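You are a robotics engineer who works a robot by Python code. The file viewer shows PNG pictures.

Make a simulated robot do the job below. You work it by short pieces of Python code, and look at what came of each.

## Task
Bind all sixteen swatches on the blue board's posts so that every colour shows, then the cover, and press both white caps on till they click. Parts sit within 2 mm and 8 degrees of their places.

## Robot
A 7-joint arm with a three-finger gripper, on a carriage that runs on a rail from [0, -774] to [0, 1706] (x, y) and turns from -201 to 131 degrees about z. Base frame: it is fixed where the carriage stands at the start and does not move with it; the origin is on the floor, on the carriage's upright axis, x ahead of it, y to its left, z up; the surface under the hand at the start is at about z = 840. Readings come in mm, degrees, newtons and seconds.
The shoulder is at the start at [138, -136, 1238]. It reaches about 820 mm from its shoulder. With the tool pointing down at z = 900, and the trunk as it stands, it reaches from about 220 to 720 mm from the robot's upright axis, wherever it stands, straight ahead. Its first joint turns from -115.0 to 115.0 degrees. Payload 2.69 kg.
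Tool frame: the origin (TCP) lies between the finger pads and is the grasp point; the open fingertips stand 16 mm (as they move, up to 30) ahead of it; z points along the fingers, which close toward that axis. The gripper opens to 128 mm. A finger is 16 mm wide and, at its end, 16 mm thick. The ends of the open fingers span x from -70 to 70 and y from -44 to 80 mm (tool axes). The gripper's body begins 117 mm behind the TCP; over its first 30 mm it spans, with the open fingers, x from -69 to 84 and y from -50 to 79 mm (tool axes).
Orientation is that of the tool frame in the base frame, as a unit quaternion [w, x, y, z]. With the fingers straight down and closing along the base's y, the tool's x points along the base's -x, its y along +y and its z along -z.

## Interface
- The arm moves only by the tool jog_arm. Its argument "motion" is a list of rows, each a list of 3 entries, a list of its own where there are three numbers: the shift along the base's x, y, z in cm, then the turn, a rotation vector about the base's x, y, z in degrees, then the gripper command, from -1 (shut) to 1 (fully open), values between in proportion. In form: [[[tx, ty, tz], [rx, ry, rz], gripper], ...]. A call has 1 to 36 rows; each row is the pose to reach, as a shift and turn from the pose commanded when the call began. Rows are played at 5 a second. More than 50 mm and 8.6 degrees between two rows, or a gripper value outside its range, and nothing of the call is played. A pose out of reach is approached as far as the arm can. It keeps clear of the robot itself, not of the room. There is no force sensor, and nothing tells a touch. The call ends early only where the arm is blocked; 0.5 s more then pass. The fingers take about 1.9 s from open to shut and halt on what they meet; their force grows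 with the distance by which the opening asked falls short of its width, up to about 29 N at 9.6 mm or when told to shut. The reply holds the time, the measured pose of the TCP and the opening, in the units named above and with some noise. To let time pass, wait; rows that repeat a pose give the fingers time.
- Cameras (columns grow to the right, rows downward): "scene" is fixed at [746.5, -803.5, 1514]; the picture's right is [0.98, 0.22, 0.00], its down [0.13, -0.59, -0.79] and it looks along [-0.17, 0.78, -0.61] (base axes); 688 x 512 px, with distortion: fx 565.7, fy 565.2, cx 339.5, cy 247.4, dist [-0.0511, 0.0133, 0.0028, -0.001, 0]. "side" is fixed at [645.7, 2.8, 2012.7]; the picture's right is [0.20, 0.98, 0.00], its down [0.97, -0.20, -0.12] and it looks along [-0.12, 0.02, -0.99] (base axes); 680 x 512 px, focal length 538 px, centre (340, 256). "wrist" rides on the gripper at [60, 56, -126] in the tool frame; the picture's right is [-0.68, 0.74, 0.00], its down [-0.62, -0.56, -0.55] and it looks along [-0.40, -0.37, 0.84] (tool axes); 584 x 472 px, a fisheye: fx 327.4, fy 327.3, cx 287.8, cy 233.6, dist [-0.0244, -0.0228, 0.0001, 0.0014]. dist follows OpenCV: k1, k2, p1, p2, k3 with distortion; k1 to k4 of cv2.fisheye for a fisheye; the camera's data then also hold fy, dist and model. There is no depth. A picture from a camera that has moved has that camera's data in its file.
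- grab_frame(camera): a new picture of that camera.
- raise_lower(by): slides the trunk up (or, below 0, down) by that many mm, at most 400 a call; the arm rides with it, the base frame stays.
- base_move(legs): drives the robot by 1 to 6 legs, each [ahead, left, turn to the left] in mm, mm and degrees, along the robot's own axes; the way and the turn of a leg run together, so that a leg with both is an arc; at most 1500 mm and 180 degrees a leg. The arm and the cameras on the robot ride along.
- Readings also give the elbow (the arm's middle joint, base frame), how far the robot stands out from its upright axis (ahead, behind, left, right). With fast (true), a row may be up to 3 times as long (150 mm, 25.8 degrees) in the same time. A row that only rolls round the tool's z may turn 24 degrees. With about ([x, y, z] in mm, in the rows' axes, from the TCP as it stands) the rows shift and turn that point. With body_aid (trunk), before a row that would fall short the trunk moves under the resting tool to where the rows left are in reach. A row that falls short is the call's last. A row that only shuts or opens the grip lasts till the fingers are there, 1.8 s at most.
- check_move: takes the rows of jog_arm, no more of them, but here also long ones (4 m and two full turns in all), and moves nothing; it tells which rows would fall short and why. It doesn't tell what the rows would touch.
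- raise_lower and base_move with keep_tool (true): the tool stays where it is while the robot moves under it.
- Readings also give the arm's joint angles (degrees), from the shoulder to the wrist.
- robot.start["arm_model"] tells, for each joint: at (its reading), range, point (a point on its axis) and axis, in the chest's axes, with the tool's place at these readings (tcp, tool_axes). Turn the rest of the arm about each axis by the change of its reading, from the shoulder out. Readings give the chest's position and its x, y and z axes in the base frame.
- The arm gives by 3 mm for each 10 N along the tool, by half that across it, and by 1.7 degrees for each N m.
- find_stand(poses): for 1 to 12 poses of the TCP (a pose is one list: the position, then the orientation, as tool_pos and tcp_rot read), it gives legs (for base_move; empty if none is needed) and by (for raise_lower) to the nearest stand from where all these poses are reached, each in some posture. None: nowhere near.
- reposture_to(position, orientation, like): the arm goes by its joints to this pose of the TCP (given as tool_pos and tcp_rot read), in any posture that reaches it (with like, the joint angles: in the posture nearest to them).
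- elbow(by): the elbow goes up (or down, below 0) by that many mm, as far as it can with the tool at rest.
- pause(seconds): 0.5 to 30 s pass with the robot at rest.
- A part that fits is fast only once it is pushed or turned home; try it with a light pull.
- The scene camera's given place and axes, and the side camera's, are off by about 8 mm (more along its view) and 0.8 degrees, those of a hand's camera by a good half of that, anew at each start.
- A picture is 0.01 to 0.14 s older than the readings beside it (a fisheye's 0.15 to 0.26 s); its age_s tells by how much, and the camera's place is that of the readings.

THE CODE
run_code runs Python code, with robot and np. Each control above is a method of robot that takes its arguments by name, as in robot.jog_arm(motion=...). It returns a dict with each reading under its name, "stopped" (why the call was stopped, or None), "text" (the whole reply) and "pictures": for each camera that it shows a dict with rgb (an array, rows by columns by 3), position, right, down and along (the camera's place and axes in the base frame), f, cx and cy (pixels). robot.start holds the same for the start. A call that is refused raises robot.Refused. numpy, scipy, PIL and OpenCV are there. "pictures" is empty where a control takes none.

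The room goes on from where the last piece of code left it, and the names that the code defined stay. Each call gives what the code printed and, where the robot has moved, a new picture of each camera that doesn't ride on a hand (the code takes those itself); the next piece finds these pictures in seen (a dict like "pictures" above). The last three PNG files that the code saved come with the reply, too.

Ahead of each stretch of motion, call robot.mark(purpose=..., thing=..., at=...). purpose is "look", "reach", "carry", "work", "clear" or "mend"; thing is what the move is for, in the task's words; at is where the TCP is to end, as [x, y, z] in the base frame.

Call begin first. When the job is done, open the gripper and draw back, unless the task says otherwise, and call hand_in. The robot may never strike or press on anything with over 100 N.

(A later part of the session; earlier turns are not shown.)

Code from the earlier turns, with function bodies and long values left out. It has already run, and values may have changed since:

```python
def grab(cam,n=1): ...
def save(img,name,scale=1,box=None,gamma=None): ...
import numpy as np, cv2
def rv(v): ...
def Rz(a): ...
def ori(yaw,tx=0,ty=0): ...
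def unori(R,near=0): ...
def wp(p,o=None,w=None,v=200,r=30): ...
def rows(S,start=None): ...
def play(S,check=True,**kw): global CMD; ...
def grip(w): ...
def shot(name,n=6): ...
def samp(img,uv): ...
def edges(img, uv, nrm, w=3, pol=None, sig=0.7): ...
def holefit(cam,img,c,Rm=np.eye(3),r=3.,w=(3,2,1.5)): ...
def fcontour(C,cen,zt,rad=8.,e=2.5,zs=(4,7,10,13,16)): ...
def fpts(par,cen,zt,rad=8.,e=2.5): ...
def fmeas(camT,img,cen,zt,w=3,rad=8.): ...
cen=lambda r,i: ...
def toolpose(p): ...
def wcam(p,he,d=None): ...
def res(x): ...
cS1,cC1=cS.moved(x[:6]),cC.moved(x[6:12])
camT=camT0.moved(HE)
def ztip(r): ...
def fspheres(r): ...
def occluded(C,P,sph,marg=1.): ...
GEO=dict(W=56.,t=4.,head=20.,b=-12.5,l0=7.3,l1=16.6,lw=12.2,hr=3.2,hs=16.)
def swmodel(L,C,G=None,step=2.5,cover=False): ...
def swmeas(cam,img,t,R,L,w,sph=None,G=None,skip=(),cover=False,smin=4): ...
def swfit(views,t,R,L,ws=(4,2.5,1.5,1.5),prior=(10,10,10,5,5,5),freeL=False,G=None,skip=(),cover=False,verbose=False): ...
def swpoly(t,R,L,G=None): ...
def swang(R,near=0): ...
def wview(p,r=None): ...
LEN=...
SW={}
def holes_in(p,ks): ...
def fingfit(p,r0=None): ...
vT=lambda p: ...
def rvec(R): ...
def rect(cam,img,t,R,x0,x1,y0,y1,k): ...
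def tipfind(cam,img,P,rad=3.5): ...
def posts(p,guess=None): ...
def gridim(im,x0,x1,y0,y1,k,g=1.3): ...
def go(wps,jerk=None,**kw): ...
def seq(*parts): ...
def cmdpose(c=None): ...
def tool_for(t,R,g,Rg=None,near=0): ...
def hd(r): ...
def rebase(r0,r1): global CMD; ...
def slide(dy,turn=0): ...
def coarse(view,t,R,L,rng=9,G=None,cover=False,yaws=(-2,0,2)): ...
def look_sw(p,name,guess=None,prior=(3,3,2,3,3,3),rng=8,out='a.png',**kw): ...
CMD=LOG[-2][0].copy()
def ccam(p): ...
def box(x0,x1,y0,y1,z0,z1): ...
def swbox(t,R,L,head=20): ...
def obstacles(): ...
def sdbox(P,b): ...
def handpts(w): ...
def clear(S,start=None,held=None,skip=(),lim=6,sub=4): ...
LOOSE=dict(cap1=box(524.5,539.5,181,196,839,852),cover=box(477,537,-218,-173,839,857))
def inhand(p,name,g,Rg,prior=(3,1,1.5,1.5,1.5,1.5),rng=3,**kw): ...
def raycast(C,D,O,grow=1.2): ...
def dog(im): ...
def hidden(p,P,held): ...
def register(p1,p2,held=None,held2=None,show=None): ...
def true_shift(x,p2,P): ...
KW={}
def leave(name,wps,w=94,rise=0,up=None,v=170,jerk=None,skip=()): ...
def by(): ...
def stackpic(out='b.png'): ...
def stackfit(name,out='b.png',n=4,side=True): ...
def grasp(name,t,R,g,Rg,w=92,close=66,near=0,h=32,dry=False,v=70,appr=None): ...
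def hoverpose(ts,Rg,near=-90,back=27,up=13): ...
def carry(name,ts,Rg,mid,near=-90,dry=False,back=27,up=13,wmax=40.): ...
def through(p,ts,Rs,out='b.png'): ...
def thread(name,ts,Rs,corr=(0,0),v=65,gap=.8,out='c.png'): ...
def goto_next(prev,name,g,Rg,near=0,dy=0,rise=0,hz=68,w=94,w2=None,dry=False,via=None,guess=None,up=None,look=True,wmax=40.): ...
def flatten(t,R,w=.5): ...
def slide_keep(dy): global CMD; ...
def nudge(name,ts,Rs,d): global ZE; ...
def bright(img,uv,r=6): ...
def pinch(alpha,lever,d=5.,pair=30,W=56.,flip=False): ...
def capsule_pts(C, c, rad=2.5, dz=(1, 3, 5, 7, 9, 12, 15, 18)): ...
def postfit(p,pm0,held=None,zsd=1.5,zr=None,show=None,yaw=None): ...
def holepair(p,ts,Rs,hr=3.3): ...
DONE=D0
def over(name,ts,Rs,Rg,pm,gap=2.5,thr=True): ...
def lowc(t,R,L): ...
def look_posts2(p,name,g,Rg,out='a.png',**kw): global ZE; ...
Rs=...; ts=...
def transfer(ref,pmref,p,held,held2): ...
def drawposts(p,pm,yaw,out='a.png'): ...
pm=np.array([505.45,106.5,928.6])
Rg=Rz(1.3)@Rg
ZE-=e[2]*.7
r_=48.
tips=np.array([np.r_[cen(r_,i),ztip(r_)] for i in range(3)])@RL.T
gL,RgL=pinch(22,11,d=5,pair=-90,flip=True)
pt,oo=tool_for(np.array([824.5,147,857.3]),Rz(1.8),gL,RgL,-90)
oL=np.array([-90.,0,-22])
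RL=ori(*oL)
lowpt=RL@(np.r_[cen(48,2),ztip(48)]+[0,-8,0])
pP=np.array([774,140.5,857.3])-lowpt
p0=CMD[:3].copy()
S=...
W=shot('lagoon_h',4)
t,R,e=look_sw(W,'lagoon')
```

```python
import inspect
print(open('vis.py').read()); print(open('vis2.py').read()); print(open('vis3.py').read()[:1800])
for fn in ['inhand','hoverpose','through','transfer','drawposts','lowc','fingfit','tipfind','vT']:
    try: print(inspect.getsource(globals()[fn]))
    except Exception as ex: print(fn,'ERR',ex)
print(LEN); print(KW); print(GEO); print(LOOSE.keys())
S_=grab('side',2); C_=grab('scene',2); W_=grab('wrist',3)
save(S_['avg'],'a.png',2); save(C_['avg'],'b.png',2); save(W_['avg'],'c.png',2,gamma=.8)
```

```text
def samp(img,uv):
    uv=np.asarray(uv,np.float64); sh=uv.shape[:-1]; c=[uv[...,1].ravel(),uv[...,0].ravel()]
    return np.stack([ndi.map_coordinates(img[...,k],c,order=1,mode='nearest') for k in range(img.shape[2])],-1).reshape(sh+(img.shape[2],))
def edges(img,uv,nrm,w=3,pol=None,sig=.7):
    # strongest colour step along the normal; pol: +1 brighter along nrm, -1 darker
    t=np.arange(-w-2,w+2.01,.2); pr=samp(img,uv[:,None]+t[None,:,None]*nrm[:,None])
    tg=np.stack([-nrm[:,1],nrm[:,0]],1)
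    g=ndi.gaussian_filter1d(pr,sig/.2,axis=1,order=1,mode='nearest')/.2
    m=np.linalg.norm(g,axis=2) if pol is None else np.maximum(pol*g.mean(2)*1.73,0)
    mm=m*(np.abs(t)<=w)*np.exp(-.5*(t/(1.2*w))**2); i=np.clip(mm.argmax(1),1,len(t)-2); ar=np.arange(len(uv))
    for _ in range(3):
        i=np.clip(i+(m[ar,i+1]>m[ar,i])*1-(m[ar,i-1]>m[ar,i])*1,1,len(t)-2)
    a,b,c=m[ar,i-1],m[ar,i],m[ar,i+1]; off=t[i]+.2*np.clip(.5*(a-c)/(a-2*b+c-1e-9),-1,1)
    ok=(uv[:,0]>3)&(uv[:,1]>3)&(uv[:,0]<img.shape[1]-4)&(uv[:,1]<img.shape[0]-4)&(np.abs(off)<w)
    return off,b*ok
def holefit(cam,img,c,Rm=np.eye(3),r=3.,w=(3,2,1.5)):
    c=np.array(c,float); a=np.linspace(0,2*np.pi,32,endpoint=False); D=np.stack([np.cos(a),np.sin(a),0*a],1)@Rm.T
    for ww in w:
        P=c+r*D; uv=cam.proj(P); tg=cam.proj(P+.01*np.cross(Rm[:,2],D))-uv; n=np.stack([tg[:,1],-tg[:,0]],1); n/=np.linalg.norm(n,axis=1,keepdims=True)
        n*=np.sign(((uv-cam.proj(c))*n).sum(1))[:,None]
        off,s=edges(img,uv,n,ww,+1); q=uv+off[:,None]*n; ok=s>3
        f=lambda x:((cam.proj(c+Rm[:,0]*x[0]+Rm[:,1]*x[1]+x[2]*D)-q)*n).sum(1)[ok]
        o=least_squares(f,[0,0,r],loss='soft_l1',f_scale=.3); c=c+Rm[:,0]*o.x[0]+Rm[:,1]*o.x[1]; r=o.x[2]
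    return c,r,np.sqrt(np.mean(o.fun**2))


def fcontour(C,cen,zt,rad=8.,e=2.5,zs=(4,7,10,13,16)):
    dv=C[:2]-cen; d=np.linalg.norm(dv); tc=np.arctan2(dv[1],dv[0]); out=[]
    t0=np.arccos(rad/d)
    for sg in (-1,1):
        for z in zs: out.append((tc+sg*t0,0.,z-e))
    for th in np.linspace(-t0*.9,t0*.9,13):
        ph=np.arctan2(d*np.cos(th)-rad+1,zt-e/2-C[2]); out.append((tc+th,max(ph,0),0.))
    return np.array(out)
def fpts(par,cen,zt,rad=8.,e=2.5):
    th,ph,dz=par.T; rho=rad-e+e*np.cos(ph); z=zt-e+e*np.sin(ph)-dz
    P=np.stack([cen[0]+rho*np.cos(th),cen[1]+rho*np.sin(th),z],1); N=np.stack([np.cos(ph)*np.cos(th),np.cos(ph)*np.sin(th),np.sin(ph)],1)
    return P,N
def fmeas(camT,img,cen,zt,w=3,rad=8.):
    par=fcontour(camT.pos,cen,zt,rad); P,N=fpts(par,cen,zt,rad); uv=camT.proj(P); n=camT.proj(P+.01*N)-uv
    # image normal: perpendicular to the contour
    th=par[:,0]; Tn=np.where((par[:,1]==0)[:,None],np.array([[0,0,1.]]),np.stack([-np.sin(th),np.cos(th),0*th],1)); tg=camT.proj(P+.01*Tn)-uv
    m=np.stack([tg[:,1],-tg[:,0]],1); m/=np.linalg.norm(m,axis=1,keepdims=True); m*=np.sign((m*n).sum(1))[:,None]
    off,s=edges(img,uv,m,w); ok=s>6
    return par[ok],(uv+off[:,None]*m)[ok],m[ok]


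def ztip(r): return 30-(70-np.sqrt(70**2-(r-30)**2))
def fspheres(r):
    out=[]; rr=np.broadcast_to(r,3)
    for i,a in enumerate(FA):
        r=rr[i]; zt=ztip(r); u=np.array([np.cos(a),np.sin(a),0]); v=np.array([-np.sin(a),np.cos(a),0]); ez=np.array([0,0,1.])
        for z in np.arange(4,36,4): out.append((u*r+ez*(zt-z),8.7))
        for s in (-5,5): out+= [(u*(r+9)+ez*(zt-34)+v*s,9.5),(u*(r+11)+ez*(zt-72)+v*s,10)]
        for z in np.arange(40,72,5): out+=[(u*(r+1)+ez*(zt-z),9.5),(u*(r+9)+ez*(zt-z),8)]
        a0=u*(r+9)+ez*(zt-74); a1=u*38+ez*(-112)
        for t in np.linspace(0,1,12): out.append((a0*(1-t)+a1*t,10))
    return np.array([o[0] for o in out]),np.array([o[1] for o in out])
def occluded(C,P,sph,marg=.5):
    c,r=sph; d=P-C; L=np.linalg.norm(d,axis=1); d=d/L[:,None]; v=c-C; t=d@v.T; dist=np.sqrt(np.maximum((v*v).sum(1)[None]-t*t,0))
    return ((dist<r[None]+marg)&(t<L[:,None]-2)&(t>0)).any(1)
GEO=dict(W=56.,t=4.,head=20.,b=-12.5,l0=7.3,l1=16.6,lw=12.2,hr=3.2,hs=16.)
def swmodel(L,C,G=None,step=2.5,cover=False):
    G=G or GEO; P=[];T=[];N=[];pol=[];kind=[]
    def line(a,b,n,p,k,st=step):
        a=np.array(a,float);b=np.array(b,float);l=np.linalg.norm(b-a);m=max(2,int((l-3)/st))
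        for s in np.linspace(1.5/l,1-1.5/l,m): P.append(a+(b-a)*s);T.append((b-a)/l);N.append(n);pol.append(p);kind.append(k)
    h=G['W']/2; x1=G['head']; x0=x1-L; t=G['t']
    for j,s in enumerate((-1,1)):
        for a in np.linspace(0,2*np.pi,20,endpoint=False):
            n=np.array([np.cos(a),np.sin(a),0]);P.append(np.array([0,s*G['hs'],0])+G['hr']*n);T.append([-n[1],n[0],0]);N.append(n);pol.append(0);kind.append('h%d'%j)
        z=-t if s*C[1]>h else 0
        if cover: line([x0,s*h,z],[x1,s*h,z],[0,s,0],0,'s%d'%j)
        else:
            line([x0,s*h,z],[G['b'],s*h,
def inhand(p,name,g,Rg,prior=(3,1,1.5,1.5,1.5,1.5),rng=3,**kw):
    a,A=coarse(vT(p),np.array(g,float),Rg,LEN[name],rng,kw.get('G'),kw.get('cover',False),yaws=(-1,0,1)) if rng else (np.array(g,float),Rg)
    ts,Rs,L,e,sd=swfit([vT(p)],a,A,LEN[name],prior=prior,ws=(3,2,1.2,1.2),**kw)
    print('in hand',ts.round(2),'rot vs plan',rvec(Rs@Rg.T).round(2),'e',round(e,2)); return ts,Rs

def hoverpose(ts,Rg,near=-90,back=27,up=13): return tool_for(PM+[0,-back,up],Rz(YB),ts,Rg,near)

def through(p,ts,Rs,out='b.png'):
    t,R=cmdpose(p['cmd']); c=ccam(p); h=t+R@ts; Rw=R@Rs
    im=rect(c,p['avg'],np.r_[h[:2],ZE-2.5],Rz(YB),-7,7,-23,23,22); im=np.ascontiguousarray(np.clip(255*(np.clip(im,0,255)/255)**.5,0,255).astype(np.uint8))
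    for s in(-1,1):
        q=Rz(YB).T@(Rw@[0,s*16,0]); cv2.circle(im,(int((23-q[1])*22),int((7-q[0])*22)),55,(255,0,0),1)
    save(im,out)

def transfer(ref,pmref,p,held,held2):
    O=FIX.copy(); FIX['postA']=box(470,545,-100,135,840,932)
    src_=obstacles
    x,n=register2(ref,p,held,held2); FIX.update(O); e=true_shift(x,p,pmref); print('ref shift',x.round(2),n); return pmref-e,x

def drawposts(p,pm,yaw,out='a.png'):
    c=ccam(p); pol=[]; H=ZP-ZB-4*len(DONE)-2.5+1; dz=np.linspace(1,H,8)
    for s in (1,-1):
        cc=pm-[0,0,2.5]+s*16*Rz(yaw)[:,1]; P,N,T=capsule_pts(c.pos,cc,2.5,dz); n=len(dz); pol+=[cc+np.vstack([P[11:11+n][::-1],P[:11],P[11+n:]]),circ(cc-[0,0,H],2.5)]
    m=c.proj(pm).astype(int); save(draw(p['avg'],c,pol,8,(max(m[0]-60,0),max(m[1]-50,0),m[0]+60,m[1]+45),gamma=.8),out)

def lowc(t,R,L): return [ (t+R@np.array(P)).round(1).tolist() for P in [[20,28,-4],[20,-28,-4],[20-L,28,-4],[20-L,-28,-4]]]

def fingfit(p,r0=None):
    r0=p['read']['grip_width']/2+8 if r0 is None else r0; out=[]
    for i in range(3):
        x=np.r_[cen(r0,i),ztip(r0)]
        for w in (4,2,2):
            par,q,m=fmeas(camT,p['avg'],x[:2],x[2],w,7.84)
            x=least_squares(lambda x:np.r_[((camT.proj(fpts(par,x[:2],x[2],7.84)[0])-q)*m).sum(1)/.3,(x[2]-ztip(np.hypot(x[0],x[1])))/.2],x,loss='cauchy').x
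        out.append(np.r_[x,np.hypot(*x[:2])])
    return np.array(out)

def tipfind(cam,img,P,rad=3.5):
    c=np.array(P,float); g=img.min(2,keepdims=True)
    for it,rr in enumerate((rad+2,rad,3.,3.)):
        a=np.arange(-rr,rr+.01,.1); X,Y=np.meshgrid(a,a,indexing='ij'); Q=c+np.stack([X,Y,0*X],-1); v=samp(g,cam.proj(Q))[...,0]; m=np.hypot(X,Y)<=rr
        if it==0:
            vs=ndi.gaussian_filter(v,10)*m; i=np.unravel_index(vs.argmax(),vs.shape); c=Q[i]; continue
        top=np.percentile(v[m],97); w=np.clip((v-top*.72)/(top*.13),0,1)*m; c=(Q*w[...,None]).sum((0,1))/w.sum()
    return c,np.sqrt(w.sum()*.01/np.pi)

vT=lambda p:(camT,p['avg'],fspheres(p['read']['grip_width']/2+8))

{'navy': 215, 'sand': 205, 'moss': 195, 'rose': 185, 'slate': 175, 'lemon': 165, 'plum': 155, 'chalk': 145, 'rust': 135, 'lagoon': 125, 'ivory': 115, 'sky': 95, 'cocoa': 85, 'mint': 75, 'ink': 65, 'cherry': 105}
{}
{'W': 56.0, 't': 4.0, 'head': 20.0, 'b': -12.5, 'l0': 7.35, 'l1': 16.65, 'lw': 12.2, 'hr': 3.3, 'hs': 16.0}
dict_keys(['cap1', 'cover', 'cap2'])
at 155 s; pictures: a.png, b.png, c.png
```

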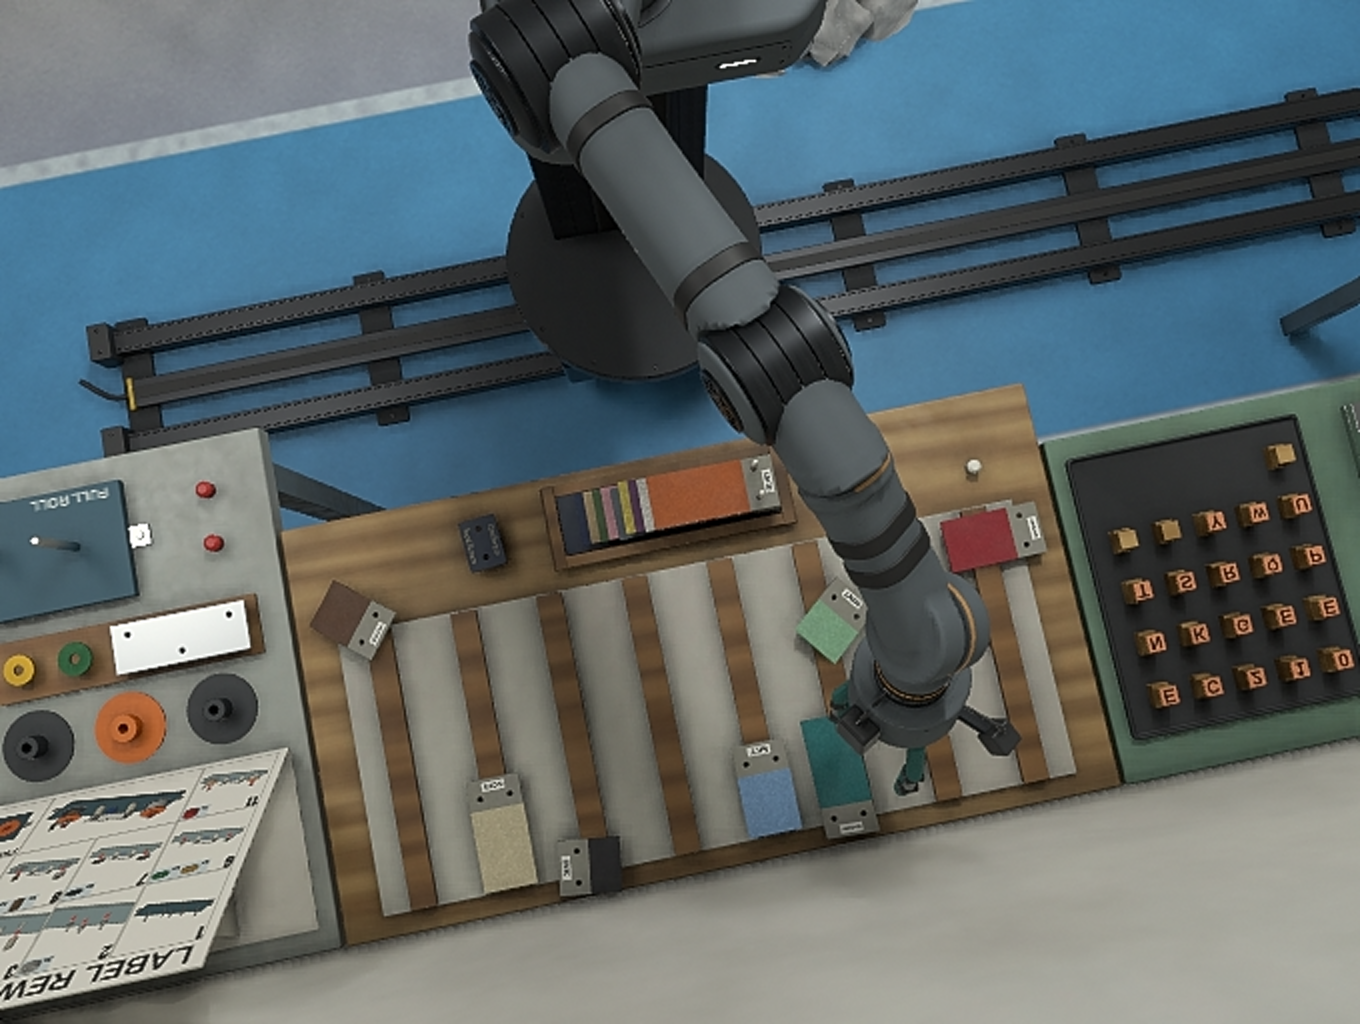

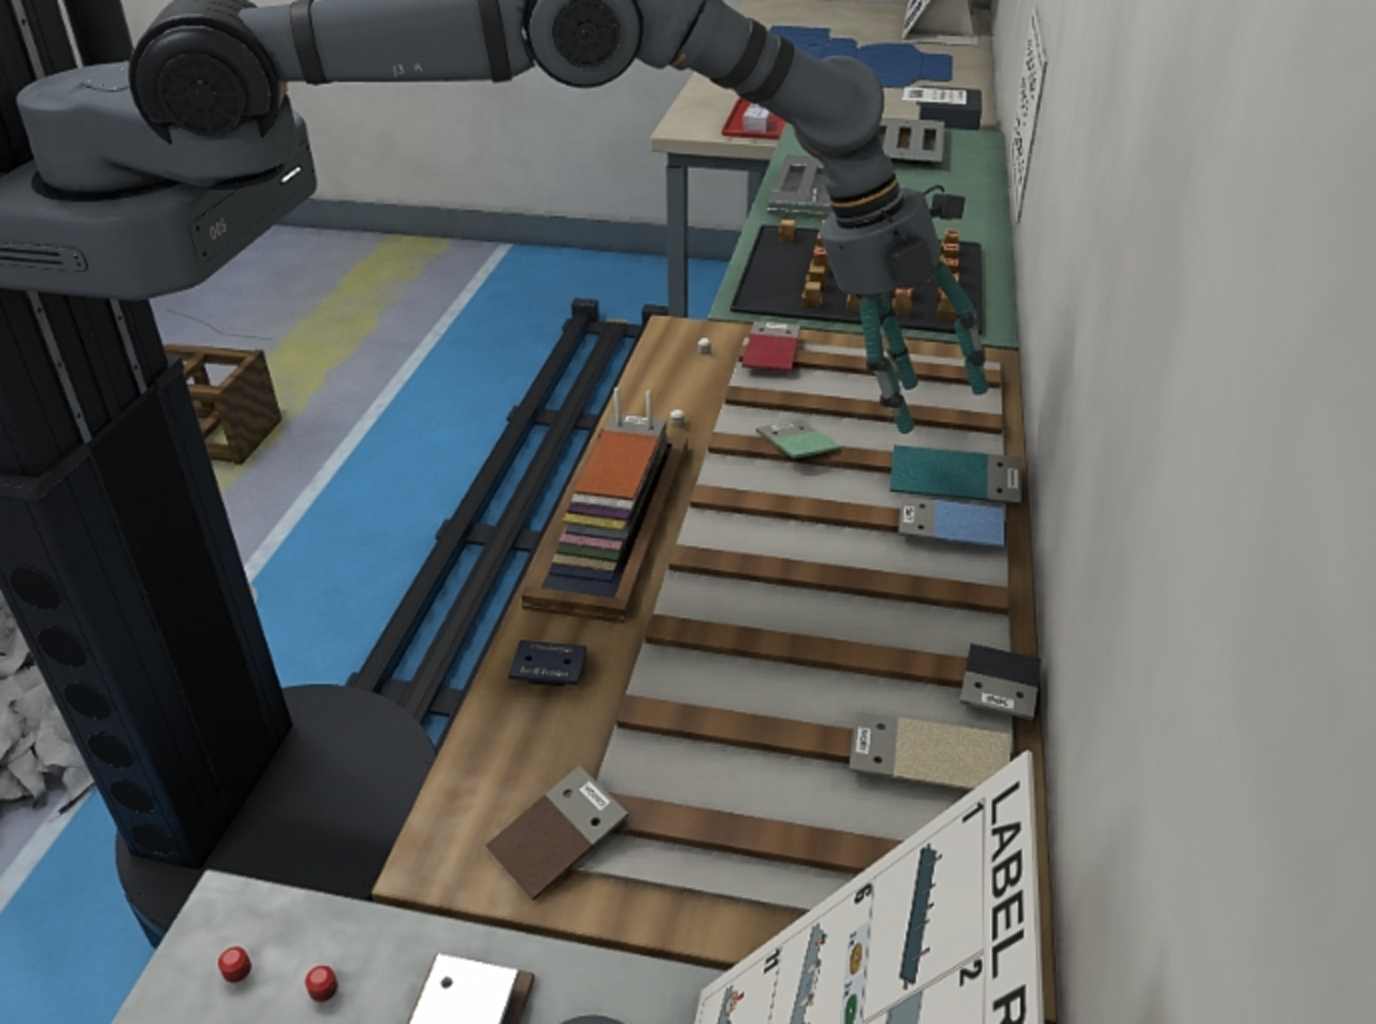

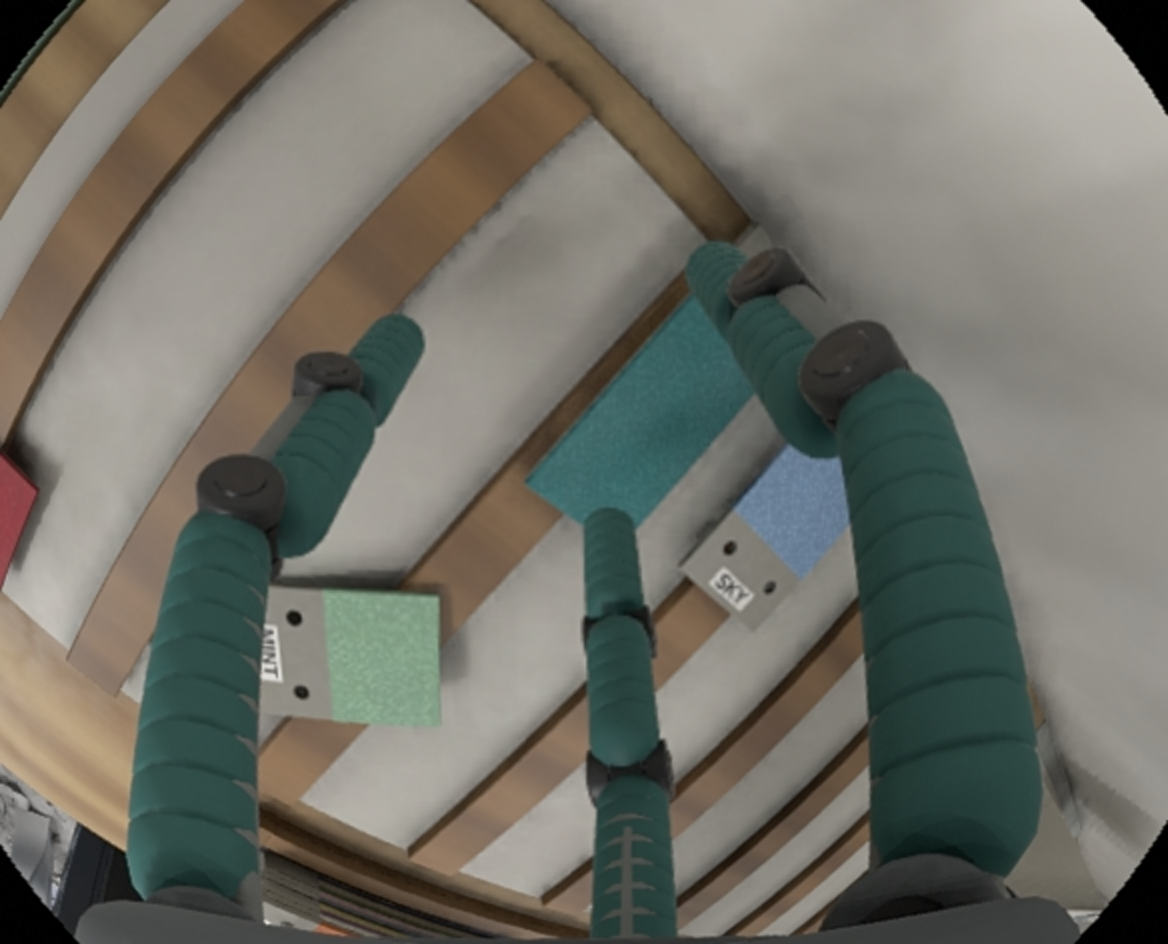

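```python
p1=np.array(pP)+[1.5,0,-1.7]; p2=p1+[-42,15,0]
S=seq([wp(p1+[-2,0,10],v=70,r=4),wp(p1,v=20)],[wp(p2,v=45)])
c=clear(S,skip=('lagoon',),lim=12)
t,R=cmdpose(np.r_[p1,CMD[3:]]); P,r,lab=handpts(80)
for k in('f1','f2','f3'):
    Q=t+P[lab==k]@R.T; i=Q[:,2].argmin(); print(k,Q[i].round(1))
print(robot.check_move(motion=rows(S))['text'],len(S))
```

```text
clearance: {'rail5': (2.9, 'f3', 4), 'rail6': (2.9, 'f2', 6)}
f1 [843.4 182.1 885.2]
f2 [776.6 223.6 858.2]
f3 [776.6 140.5 858.2]
every row is in reach 11
at 155 s; pictures: scene, side
```

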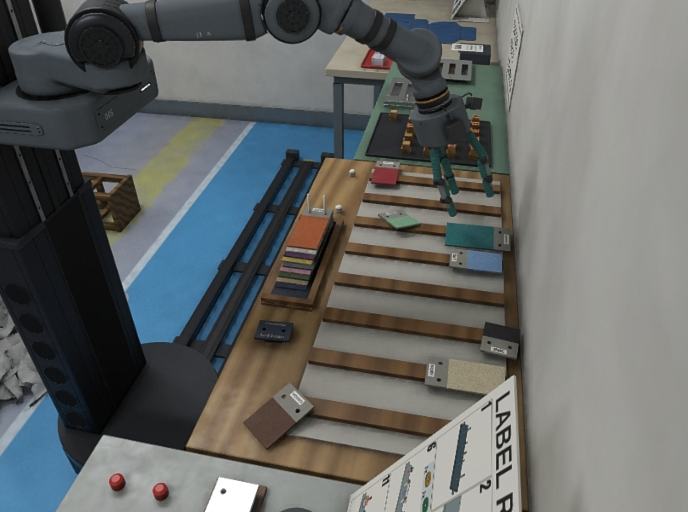

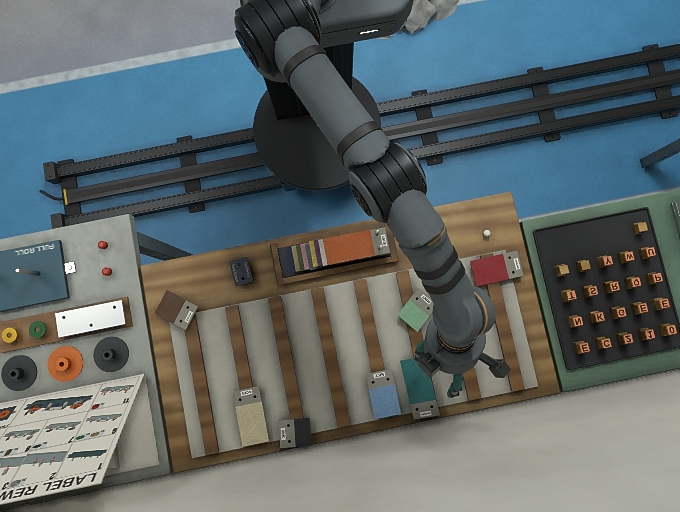

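```python
robot.mark(purpose='work',thing='lagoon swatch',at=[float(a) for a in p2])
go([wp(p1+[-2,0,10],v=70,r=4),wp(p1,v=20)],jerk=250)
W=shot('lagoon_press',4)
t,R,e=look_sw(W,'lagoon',guess=(np.array([868.7,132.6,857.9]),Rz(1.9)),prior=(3,3,2,10,3,3))
C_=grab('scene',3); save(C_['avg'],'b.png',6,(410,170,540,290))
```

```text
t 156.6 pos [793.5, 181.9, 894.2] d [-1.3 -0.2  1. ] do [-0.5  -0.26 -0.01] w 80.6 q [12.3, -33.2, 84.8, 36.1, -24.1, 45.3, 107.0] base [-2.0, 42.3, -0.8] chz 1253.9  
lagoon seen [869.71 139.54 861.65] [-0.88 -2.76  3.73] moved [1.  6.9 3.8] e 0.08
at 157 s; pictures: scene, side, a.png, b.png
```

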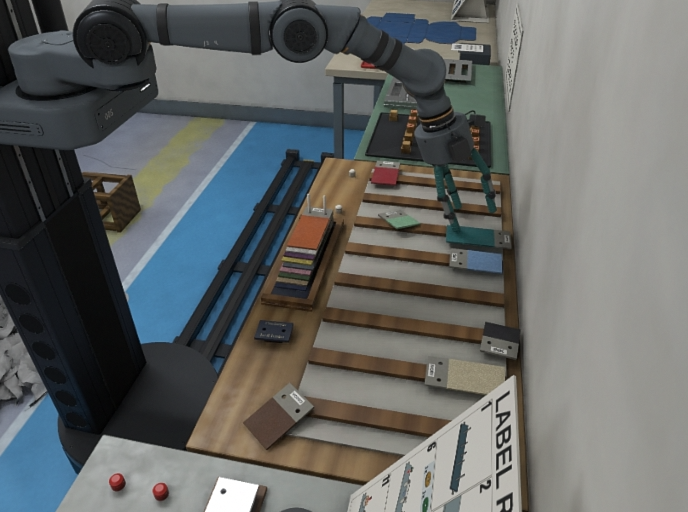

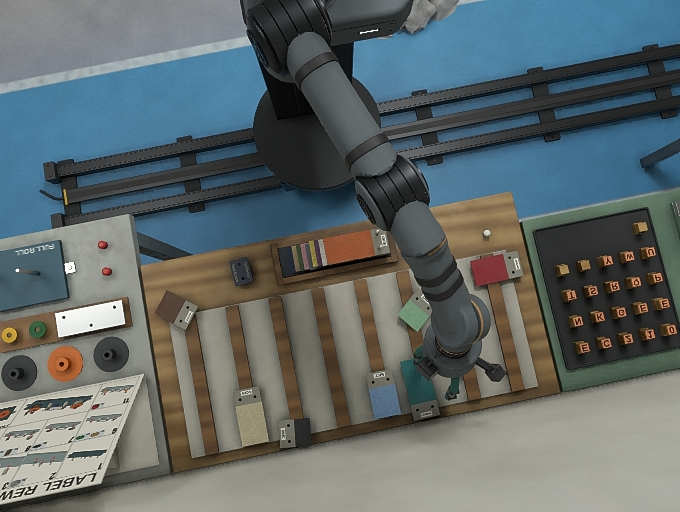

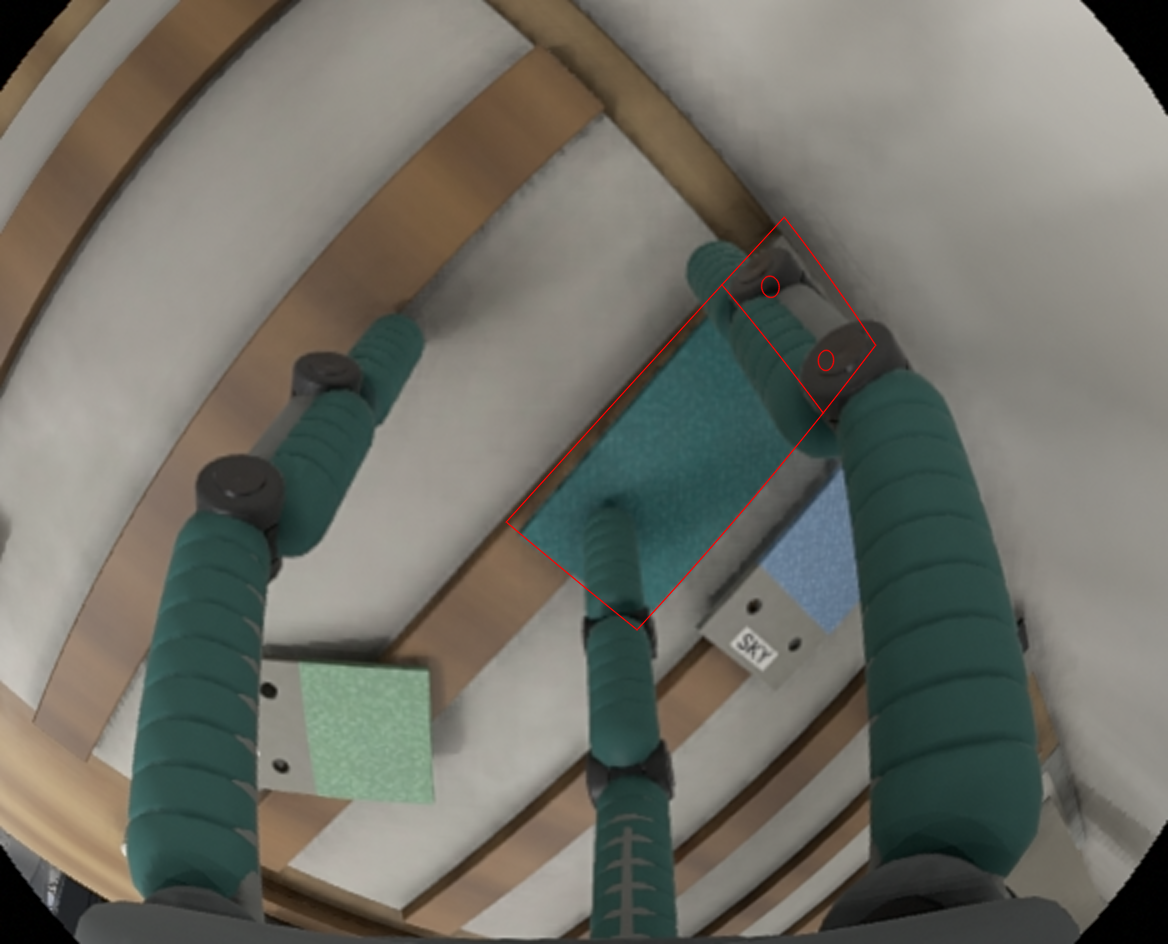

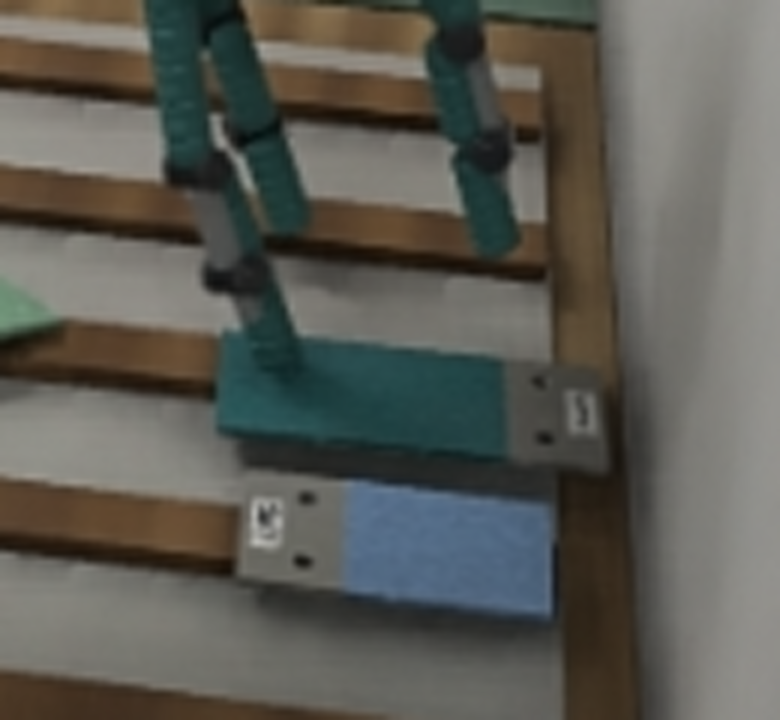

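```python
robot.mark(purpose='work',thing='lagoon swatch',at=[float(a) for a in p2])
go([wp(p2+[0,0,-.3],v=45)],jerk=300)
W=shot('lagoon_drag',4)
t,R,e=look_sw(W,'lagoon',guess=(np.array([827,146,859.]),Rz(2.5)),prior=(3,3,1,2,2,3),rng=5)
C_=grab('scene',3); save(C_['avg'],'b.png',6,(390,170,520,290))
```

```text
t 158.0 pos [752.3, 196.7, 894.1] d [-0.5 -0.4  1.2] do [-0.33 -0.15 -0.25] w 80.6 q [25.1, -52.4, 80.2, 45.6, -27.9, 41.1, 118.7] base [-2.0, 42.4, -0.8] chz 1247.1  
lagoon seen [828.74 153.81 858.89] [-0.79  6.55  4.85] moved [ 1.7  7.8 -0.1] e 0.23
at 158 s; pictures: scene, side, a.png, b.png
```

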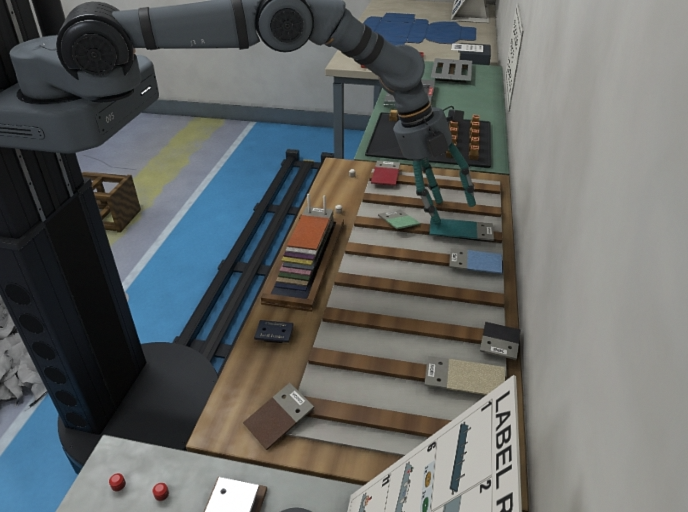

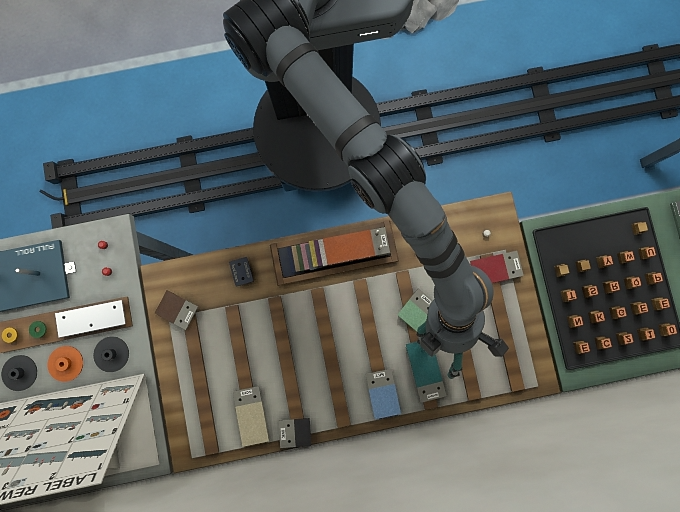

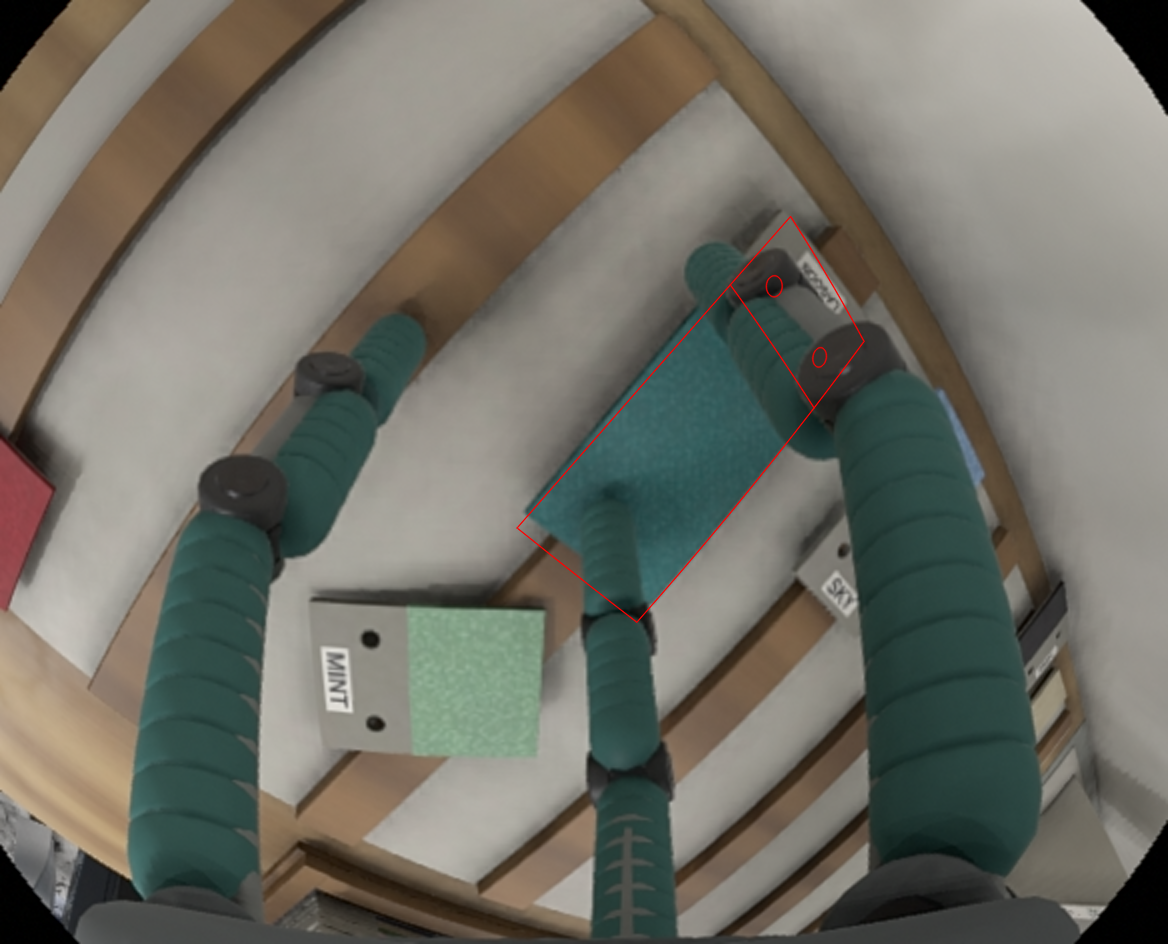

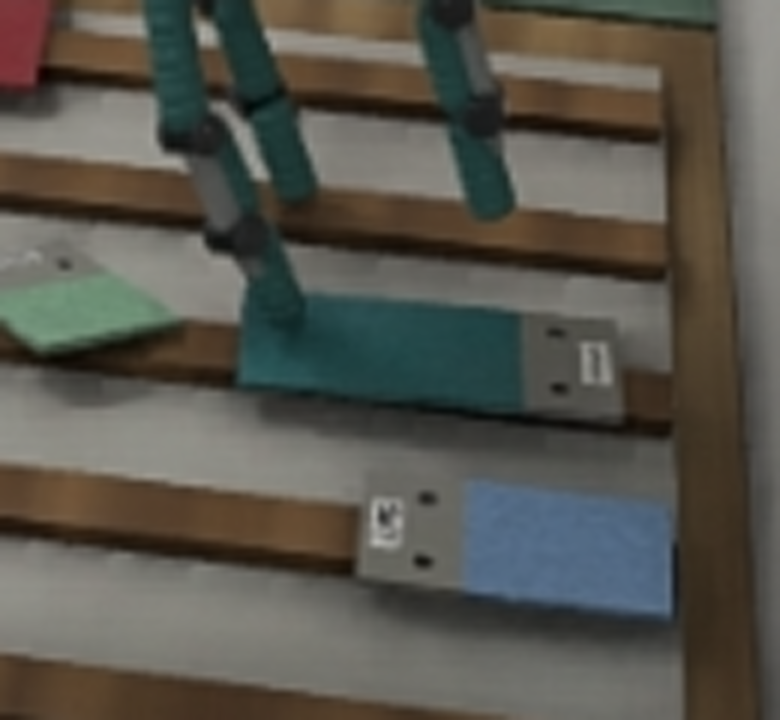

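```python
S_=grab('side',4); C_=grab('scene',4)
o=swfit([(cC1,C_['avg'],None),(cS1,S_['avg'],None)],[827,146,857.3],Rz(2.5),125,ws=(3,2,1.5,1.2),prior=(4,4,.5,.5,.5,3))
print(o[0].round(1),swang(o[1]),o[3])
o2=look_sw(W,'lagoon',guess=(o[0]+[0,0,1],o[1]),prior=(2,2,.7,.5,.5,2),rng=2)
gL,RgL=pinch(22,11,d=5,pair=-90,flip=True)
pt,oo=tool_for(o[0],o[1],gL,RgL,-90); print(pt,oo,gL)
ph,oh=hoverpose(gL,RgL,0,27,17); print(ph,oh)
```

```text
[828.3 148.6 859.1] [4.19 2.63 1.17] 0.32233443136278267
lagoon seen [831.46 148.56 857.94] [ 3.25  2.27 -1.04] moved [ 3.1 -0.  -2.1] e 0.36
[827.96991829 147.23831812 887.1013643 ] [-86.34059399   4.10617365 -20.79057455] [ 0.         -9.6363741  26.36947796]
[505.8         78.35651018 971.25920349] [ 0. 22. -0.]
at 158 s; pictures: a.png
```

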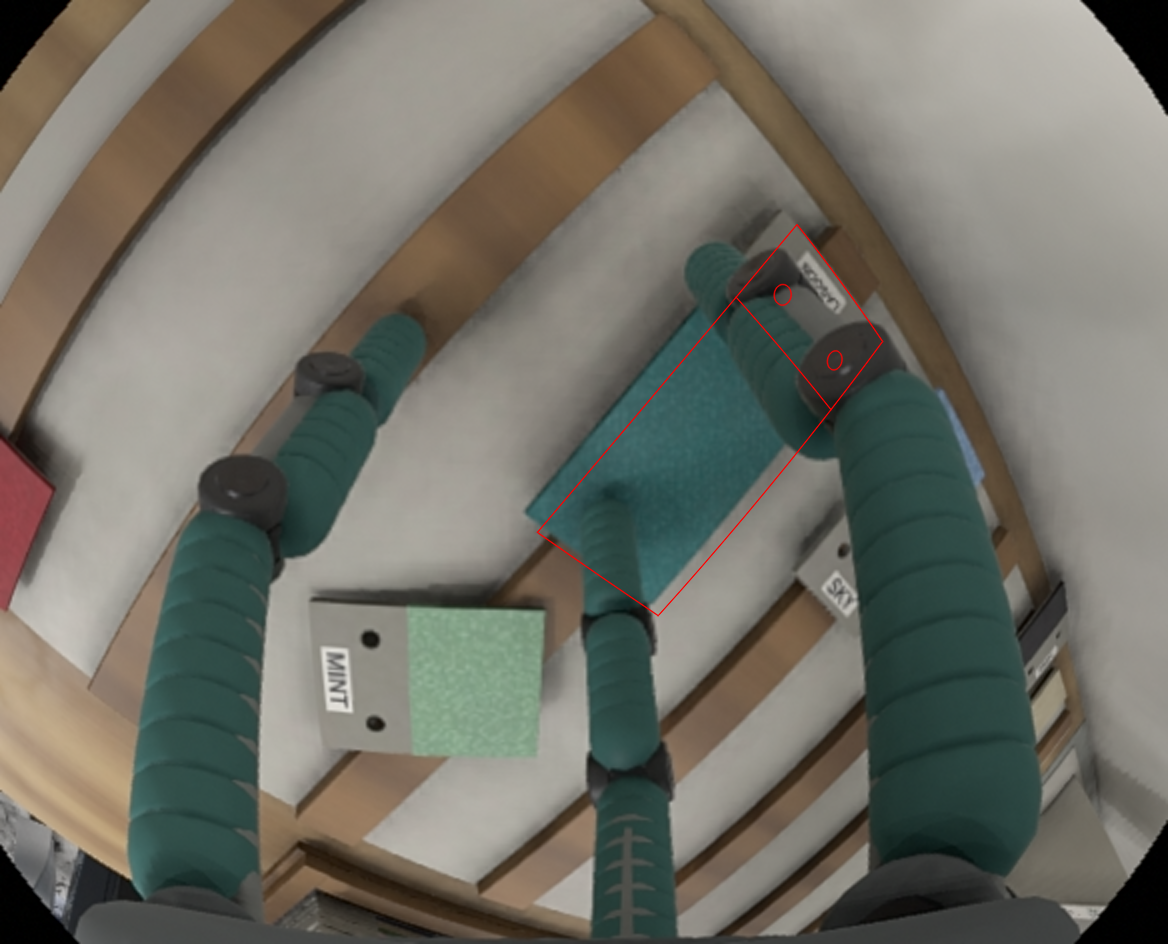

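```python
tL=np.array([828.5,150,857.3]); RL=Rz(3.5); SW['lagoon']=(tL,RL)
pt,oo=tool_for(tL,RL,gL,RgL,-90); a=-ori(*oo)[:,2]; phv=pt+a*26; print(pt,oo,phv)
p0=CMD[:3].copy()
S=seq(([wp(p0+[0,0,15],v=70,r=8),wp(phv,oo,v=130)],dict(jerk=600)))
clear(S[2:],S[1],lim=15); print(robot.check_move(motion=rows(np.vstack([S,np.r_[pt,oo,80]])))['text'])
# hole visibility from the hover
tc,Rc=cmdpose(np.r_[phv,oo,80]); P=(np.array([tL+RL@[0,16,0],tL+RL@[0,-16,0]])-tc)@Rc; print(occluded(camT.pos,P,fspheres(48),3))
robot.mark(purpose='reach',thing='lagoon swatch',at=[float(a) for a in pt]); play(S)
W=shot('lagoon_h2',4); t,R,e=look_sw(W,'lagoon',prior=(3,3,1,1,1,3),rng=6)
```

```text
[827.55826998 149.94240132 885.35920349] [-86.5          1.34306787 -21.95896557] [817.83666518 149.3478025  909.46598371]
clearance: {'lagoon': (13.9, 'f3', 0)}
every row is in reach
[False False]
t 159.8 pos [816.4, 149.2, 907.8] d [-1.4 -0.1 -1.7] do [-0.69  0.01 -0.02] w 80.6 q [9.8, -25.1, 84.6, 31.5, -19.1, 49.2, 92.6] base [-2.0, 42.3, -0.8] chz 1247.1  
lagoon seen [834.22 153.56 857.38] [ 2.99 -1.02  1.16] moved [5.7 3.6 0.1] e 0.24
at 160 s; pictures: scene, side, a.png
```

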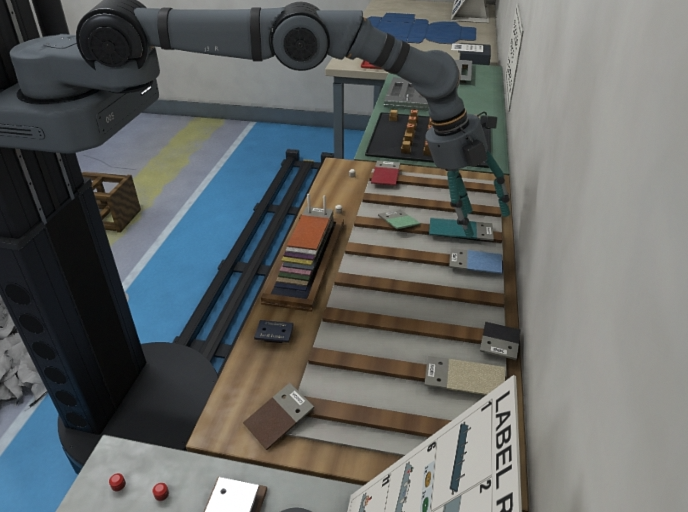

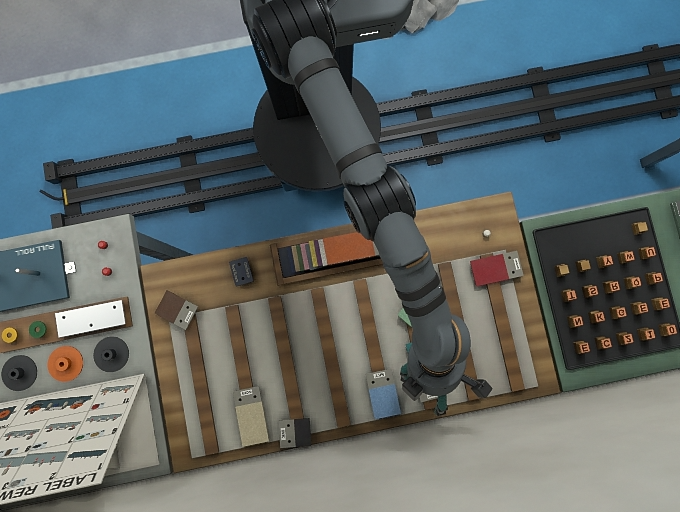

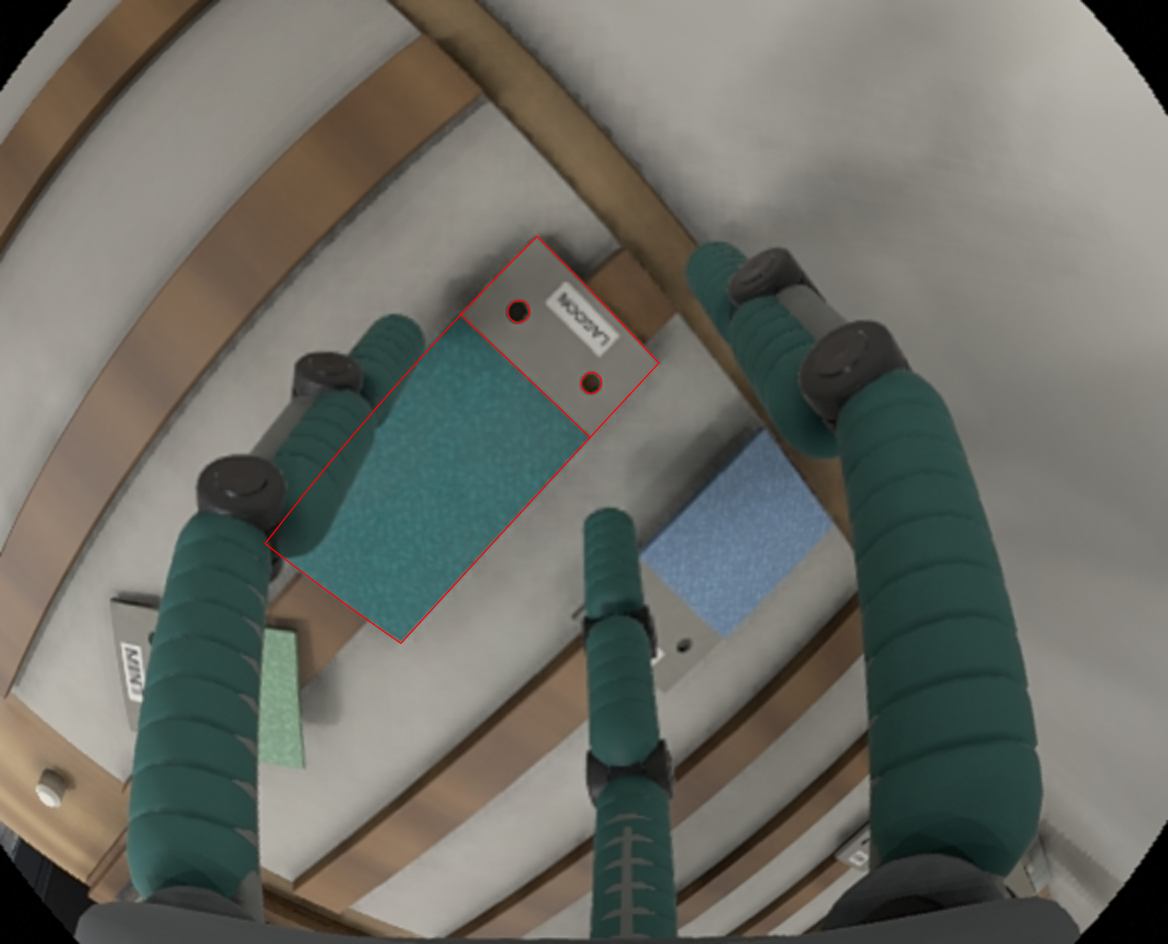

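```python
gL,RgL=pinch(22,17,d=5,pair=-90,flip=True)
tL,RL=t.copy(),Rz(swang(R)[0]); tL[2]=857.7
ts,Rs=grasp('lagoon',tL,RL,gL,RgL,w=80,close=52,near=-90,h=13,v=50)
print(gL)
```

```text
clearance: {'lagoon': (5.4, 'f2', 1), 'mat': (5.2, 'f2', 2)}
grasp at [827.3 153.2 885.8] [-87.    1.1 -22. ]
t 165.9 pos [828.0, 153.7, 884.0] d [ 0.7  0.5 -1.8] do [-0.59 -0.03 -0.2 ] w 64.9 q [-4.1, -7.4, 92.5, 19.7, -18.2, 53.5, 86.5] base [-2.0, 42.3, -0.8] chz 1247.1  
in hand [-0.49 -5.12 28.51] rot vs plan [ 1.13 -1.04 -0.64] e 0.23
[-0.         -4.07327098 28.61711752]
at 167 s; pictures: scene, side, c.png
```

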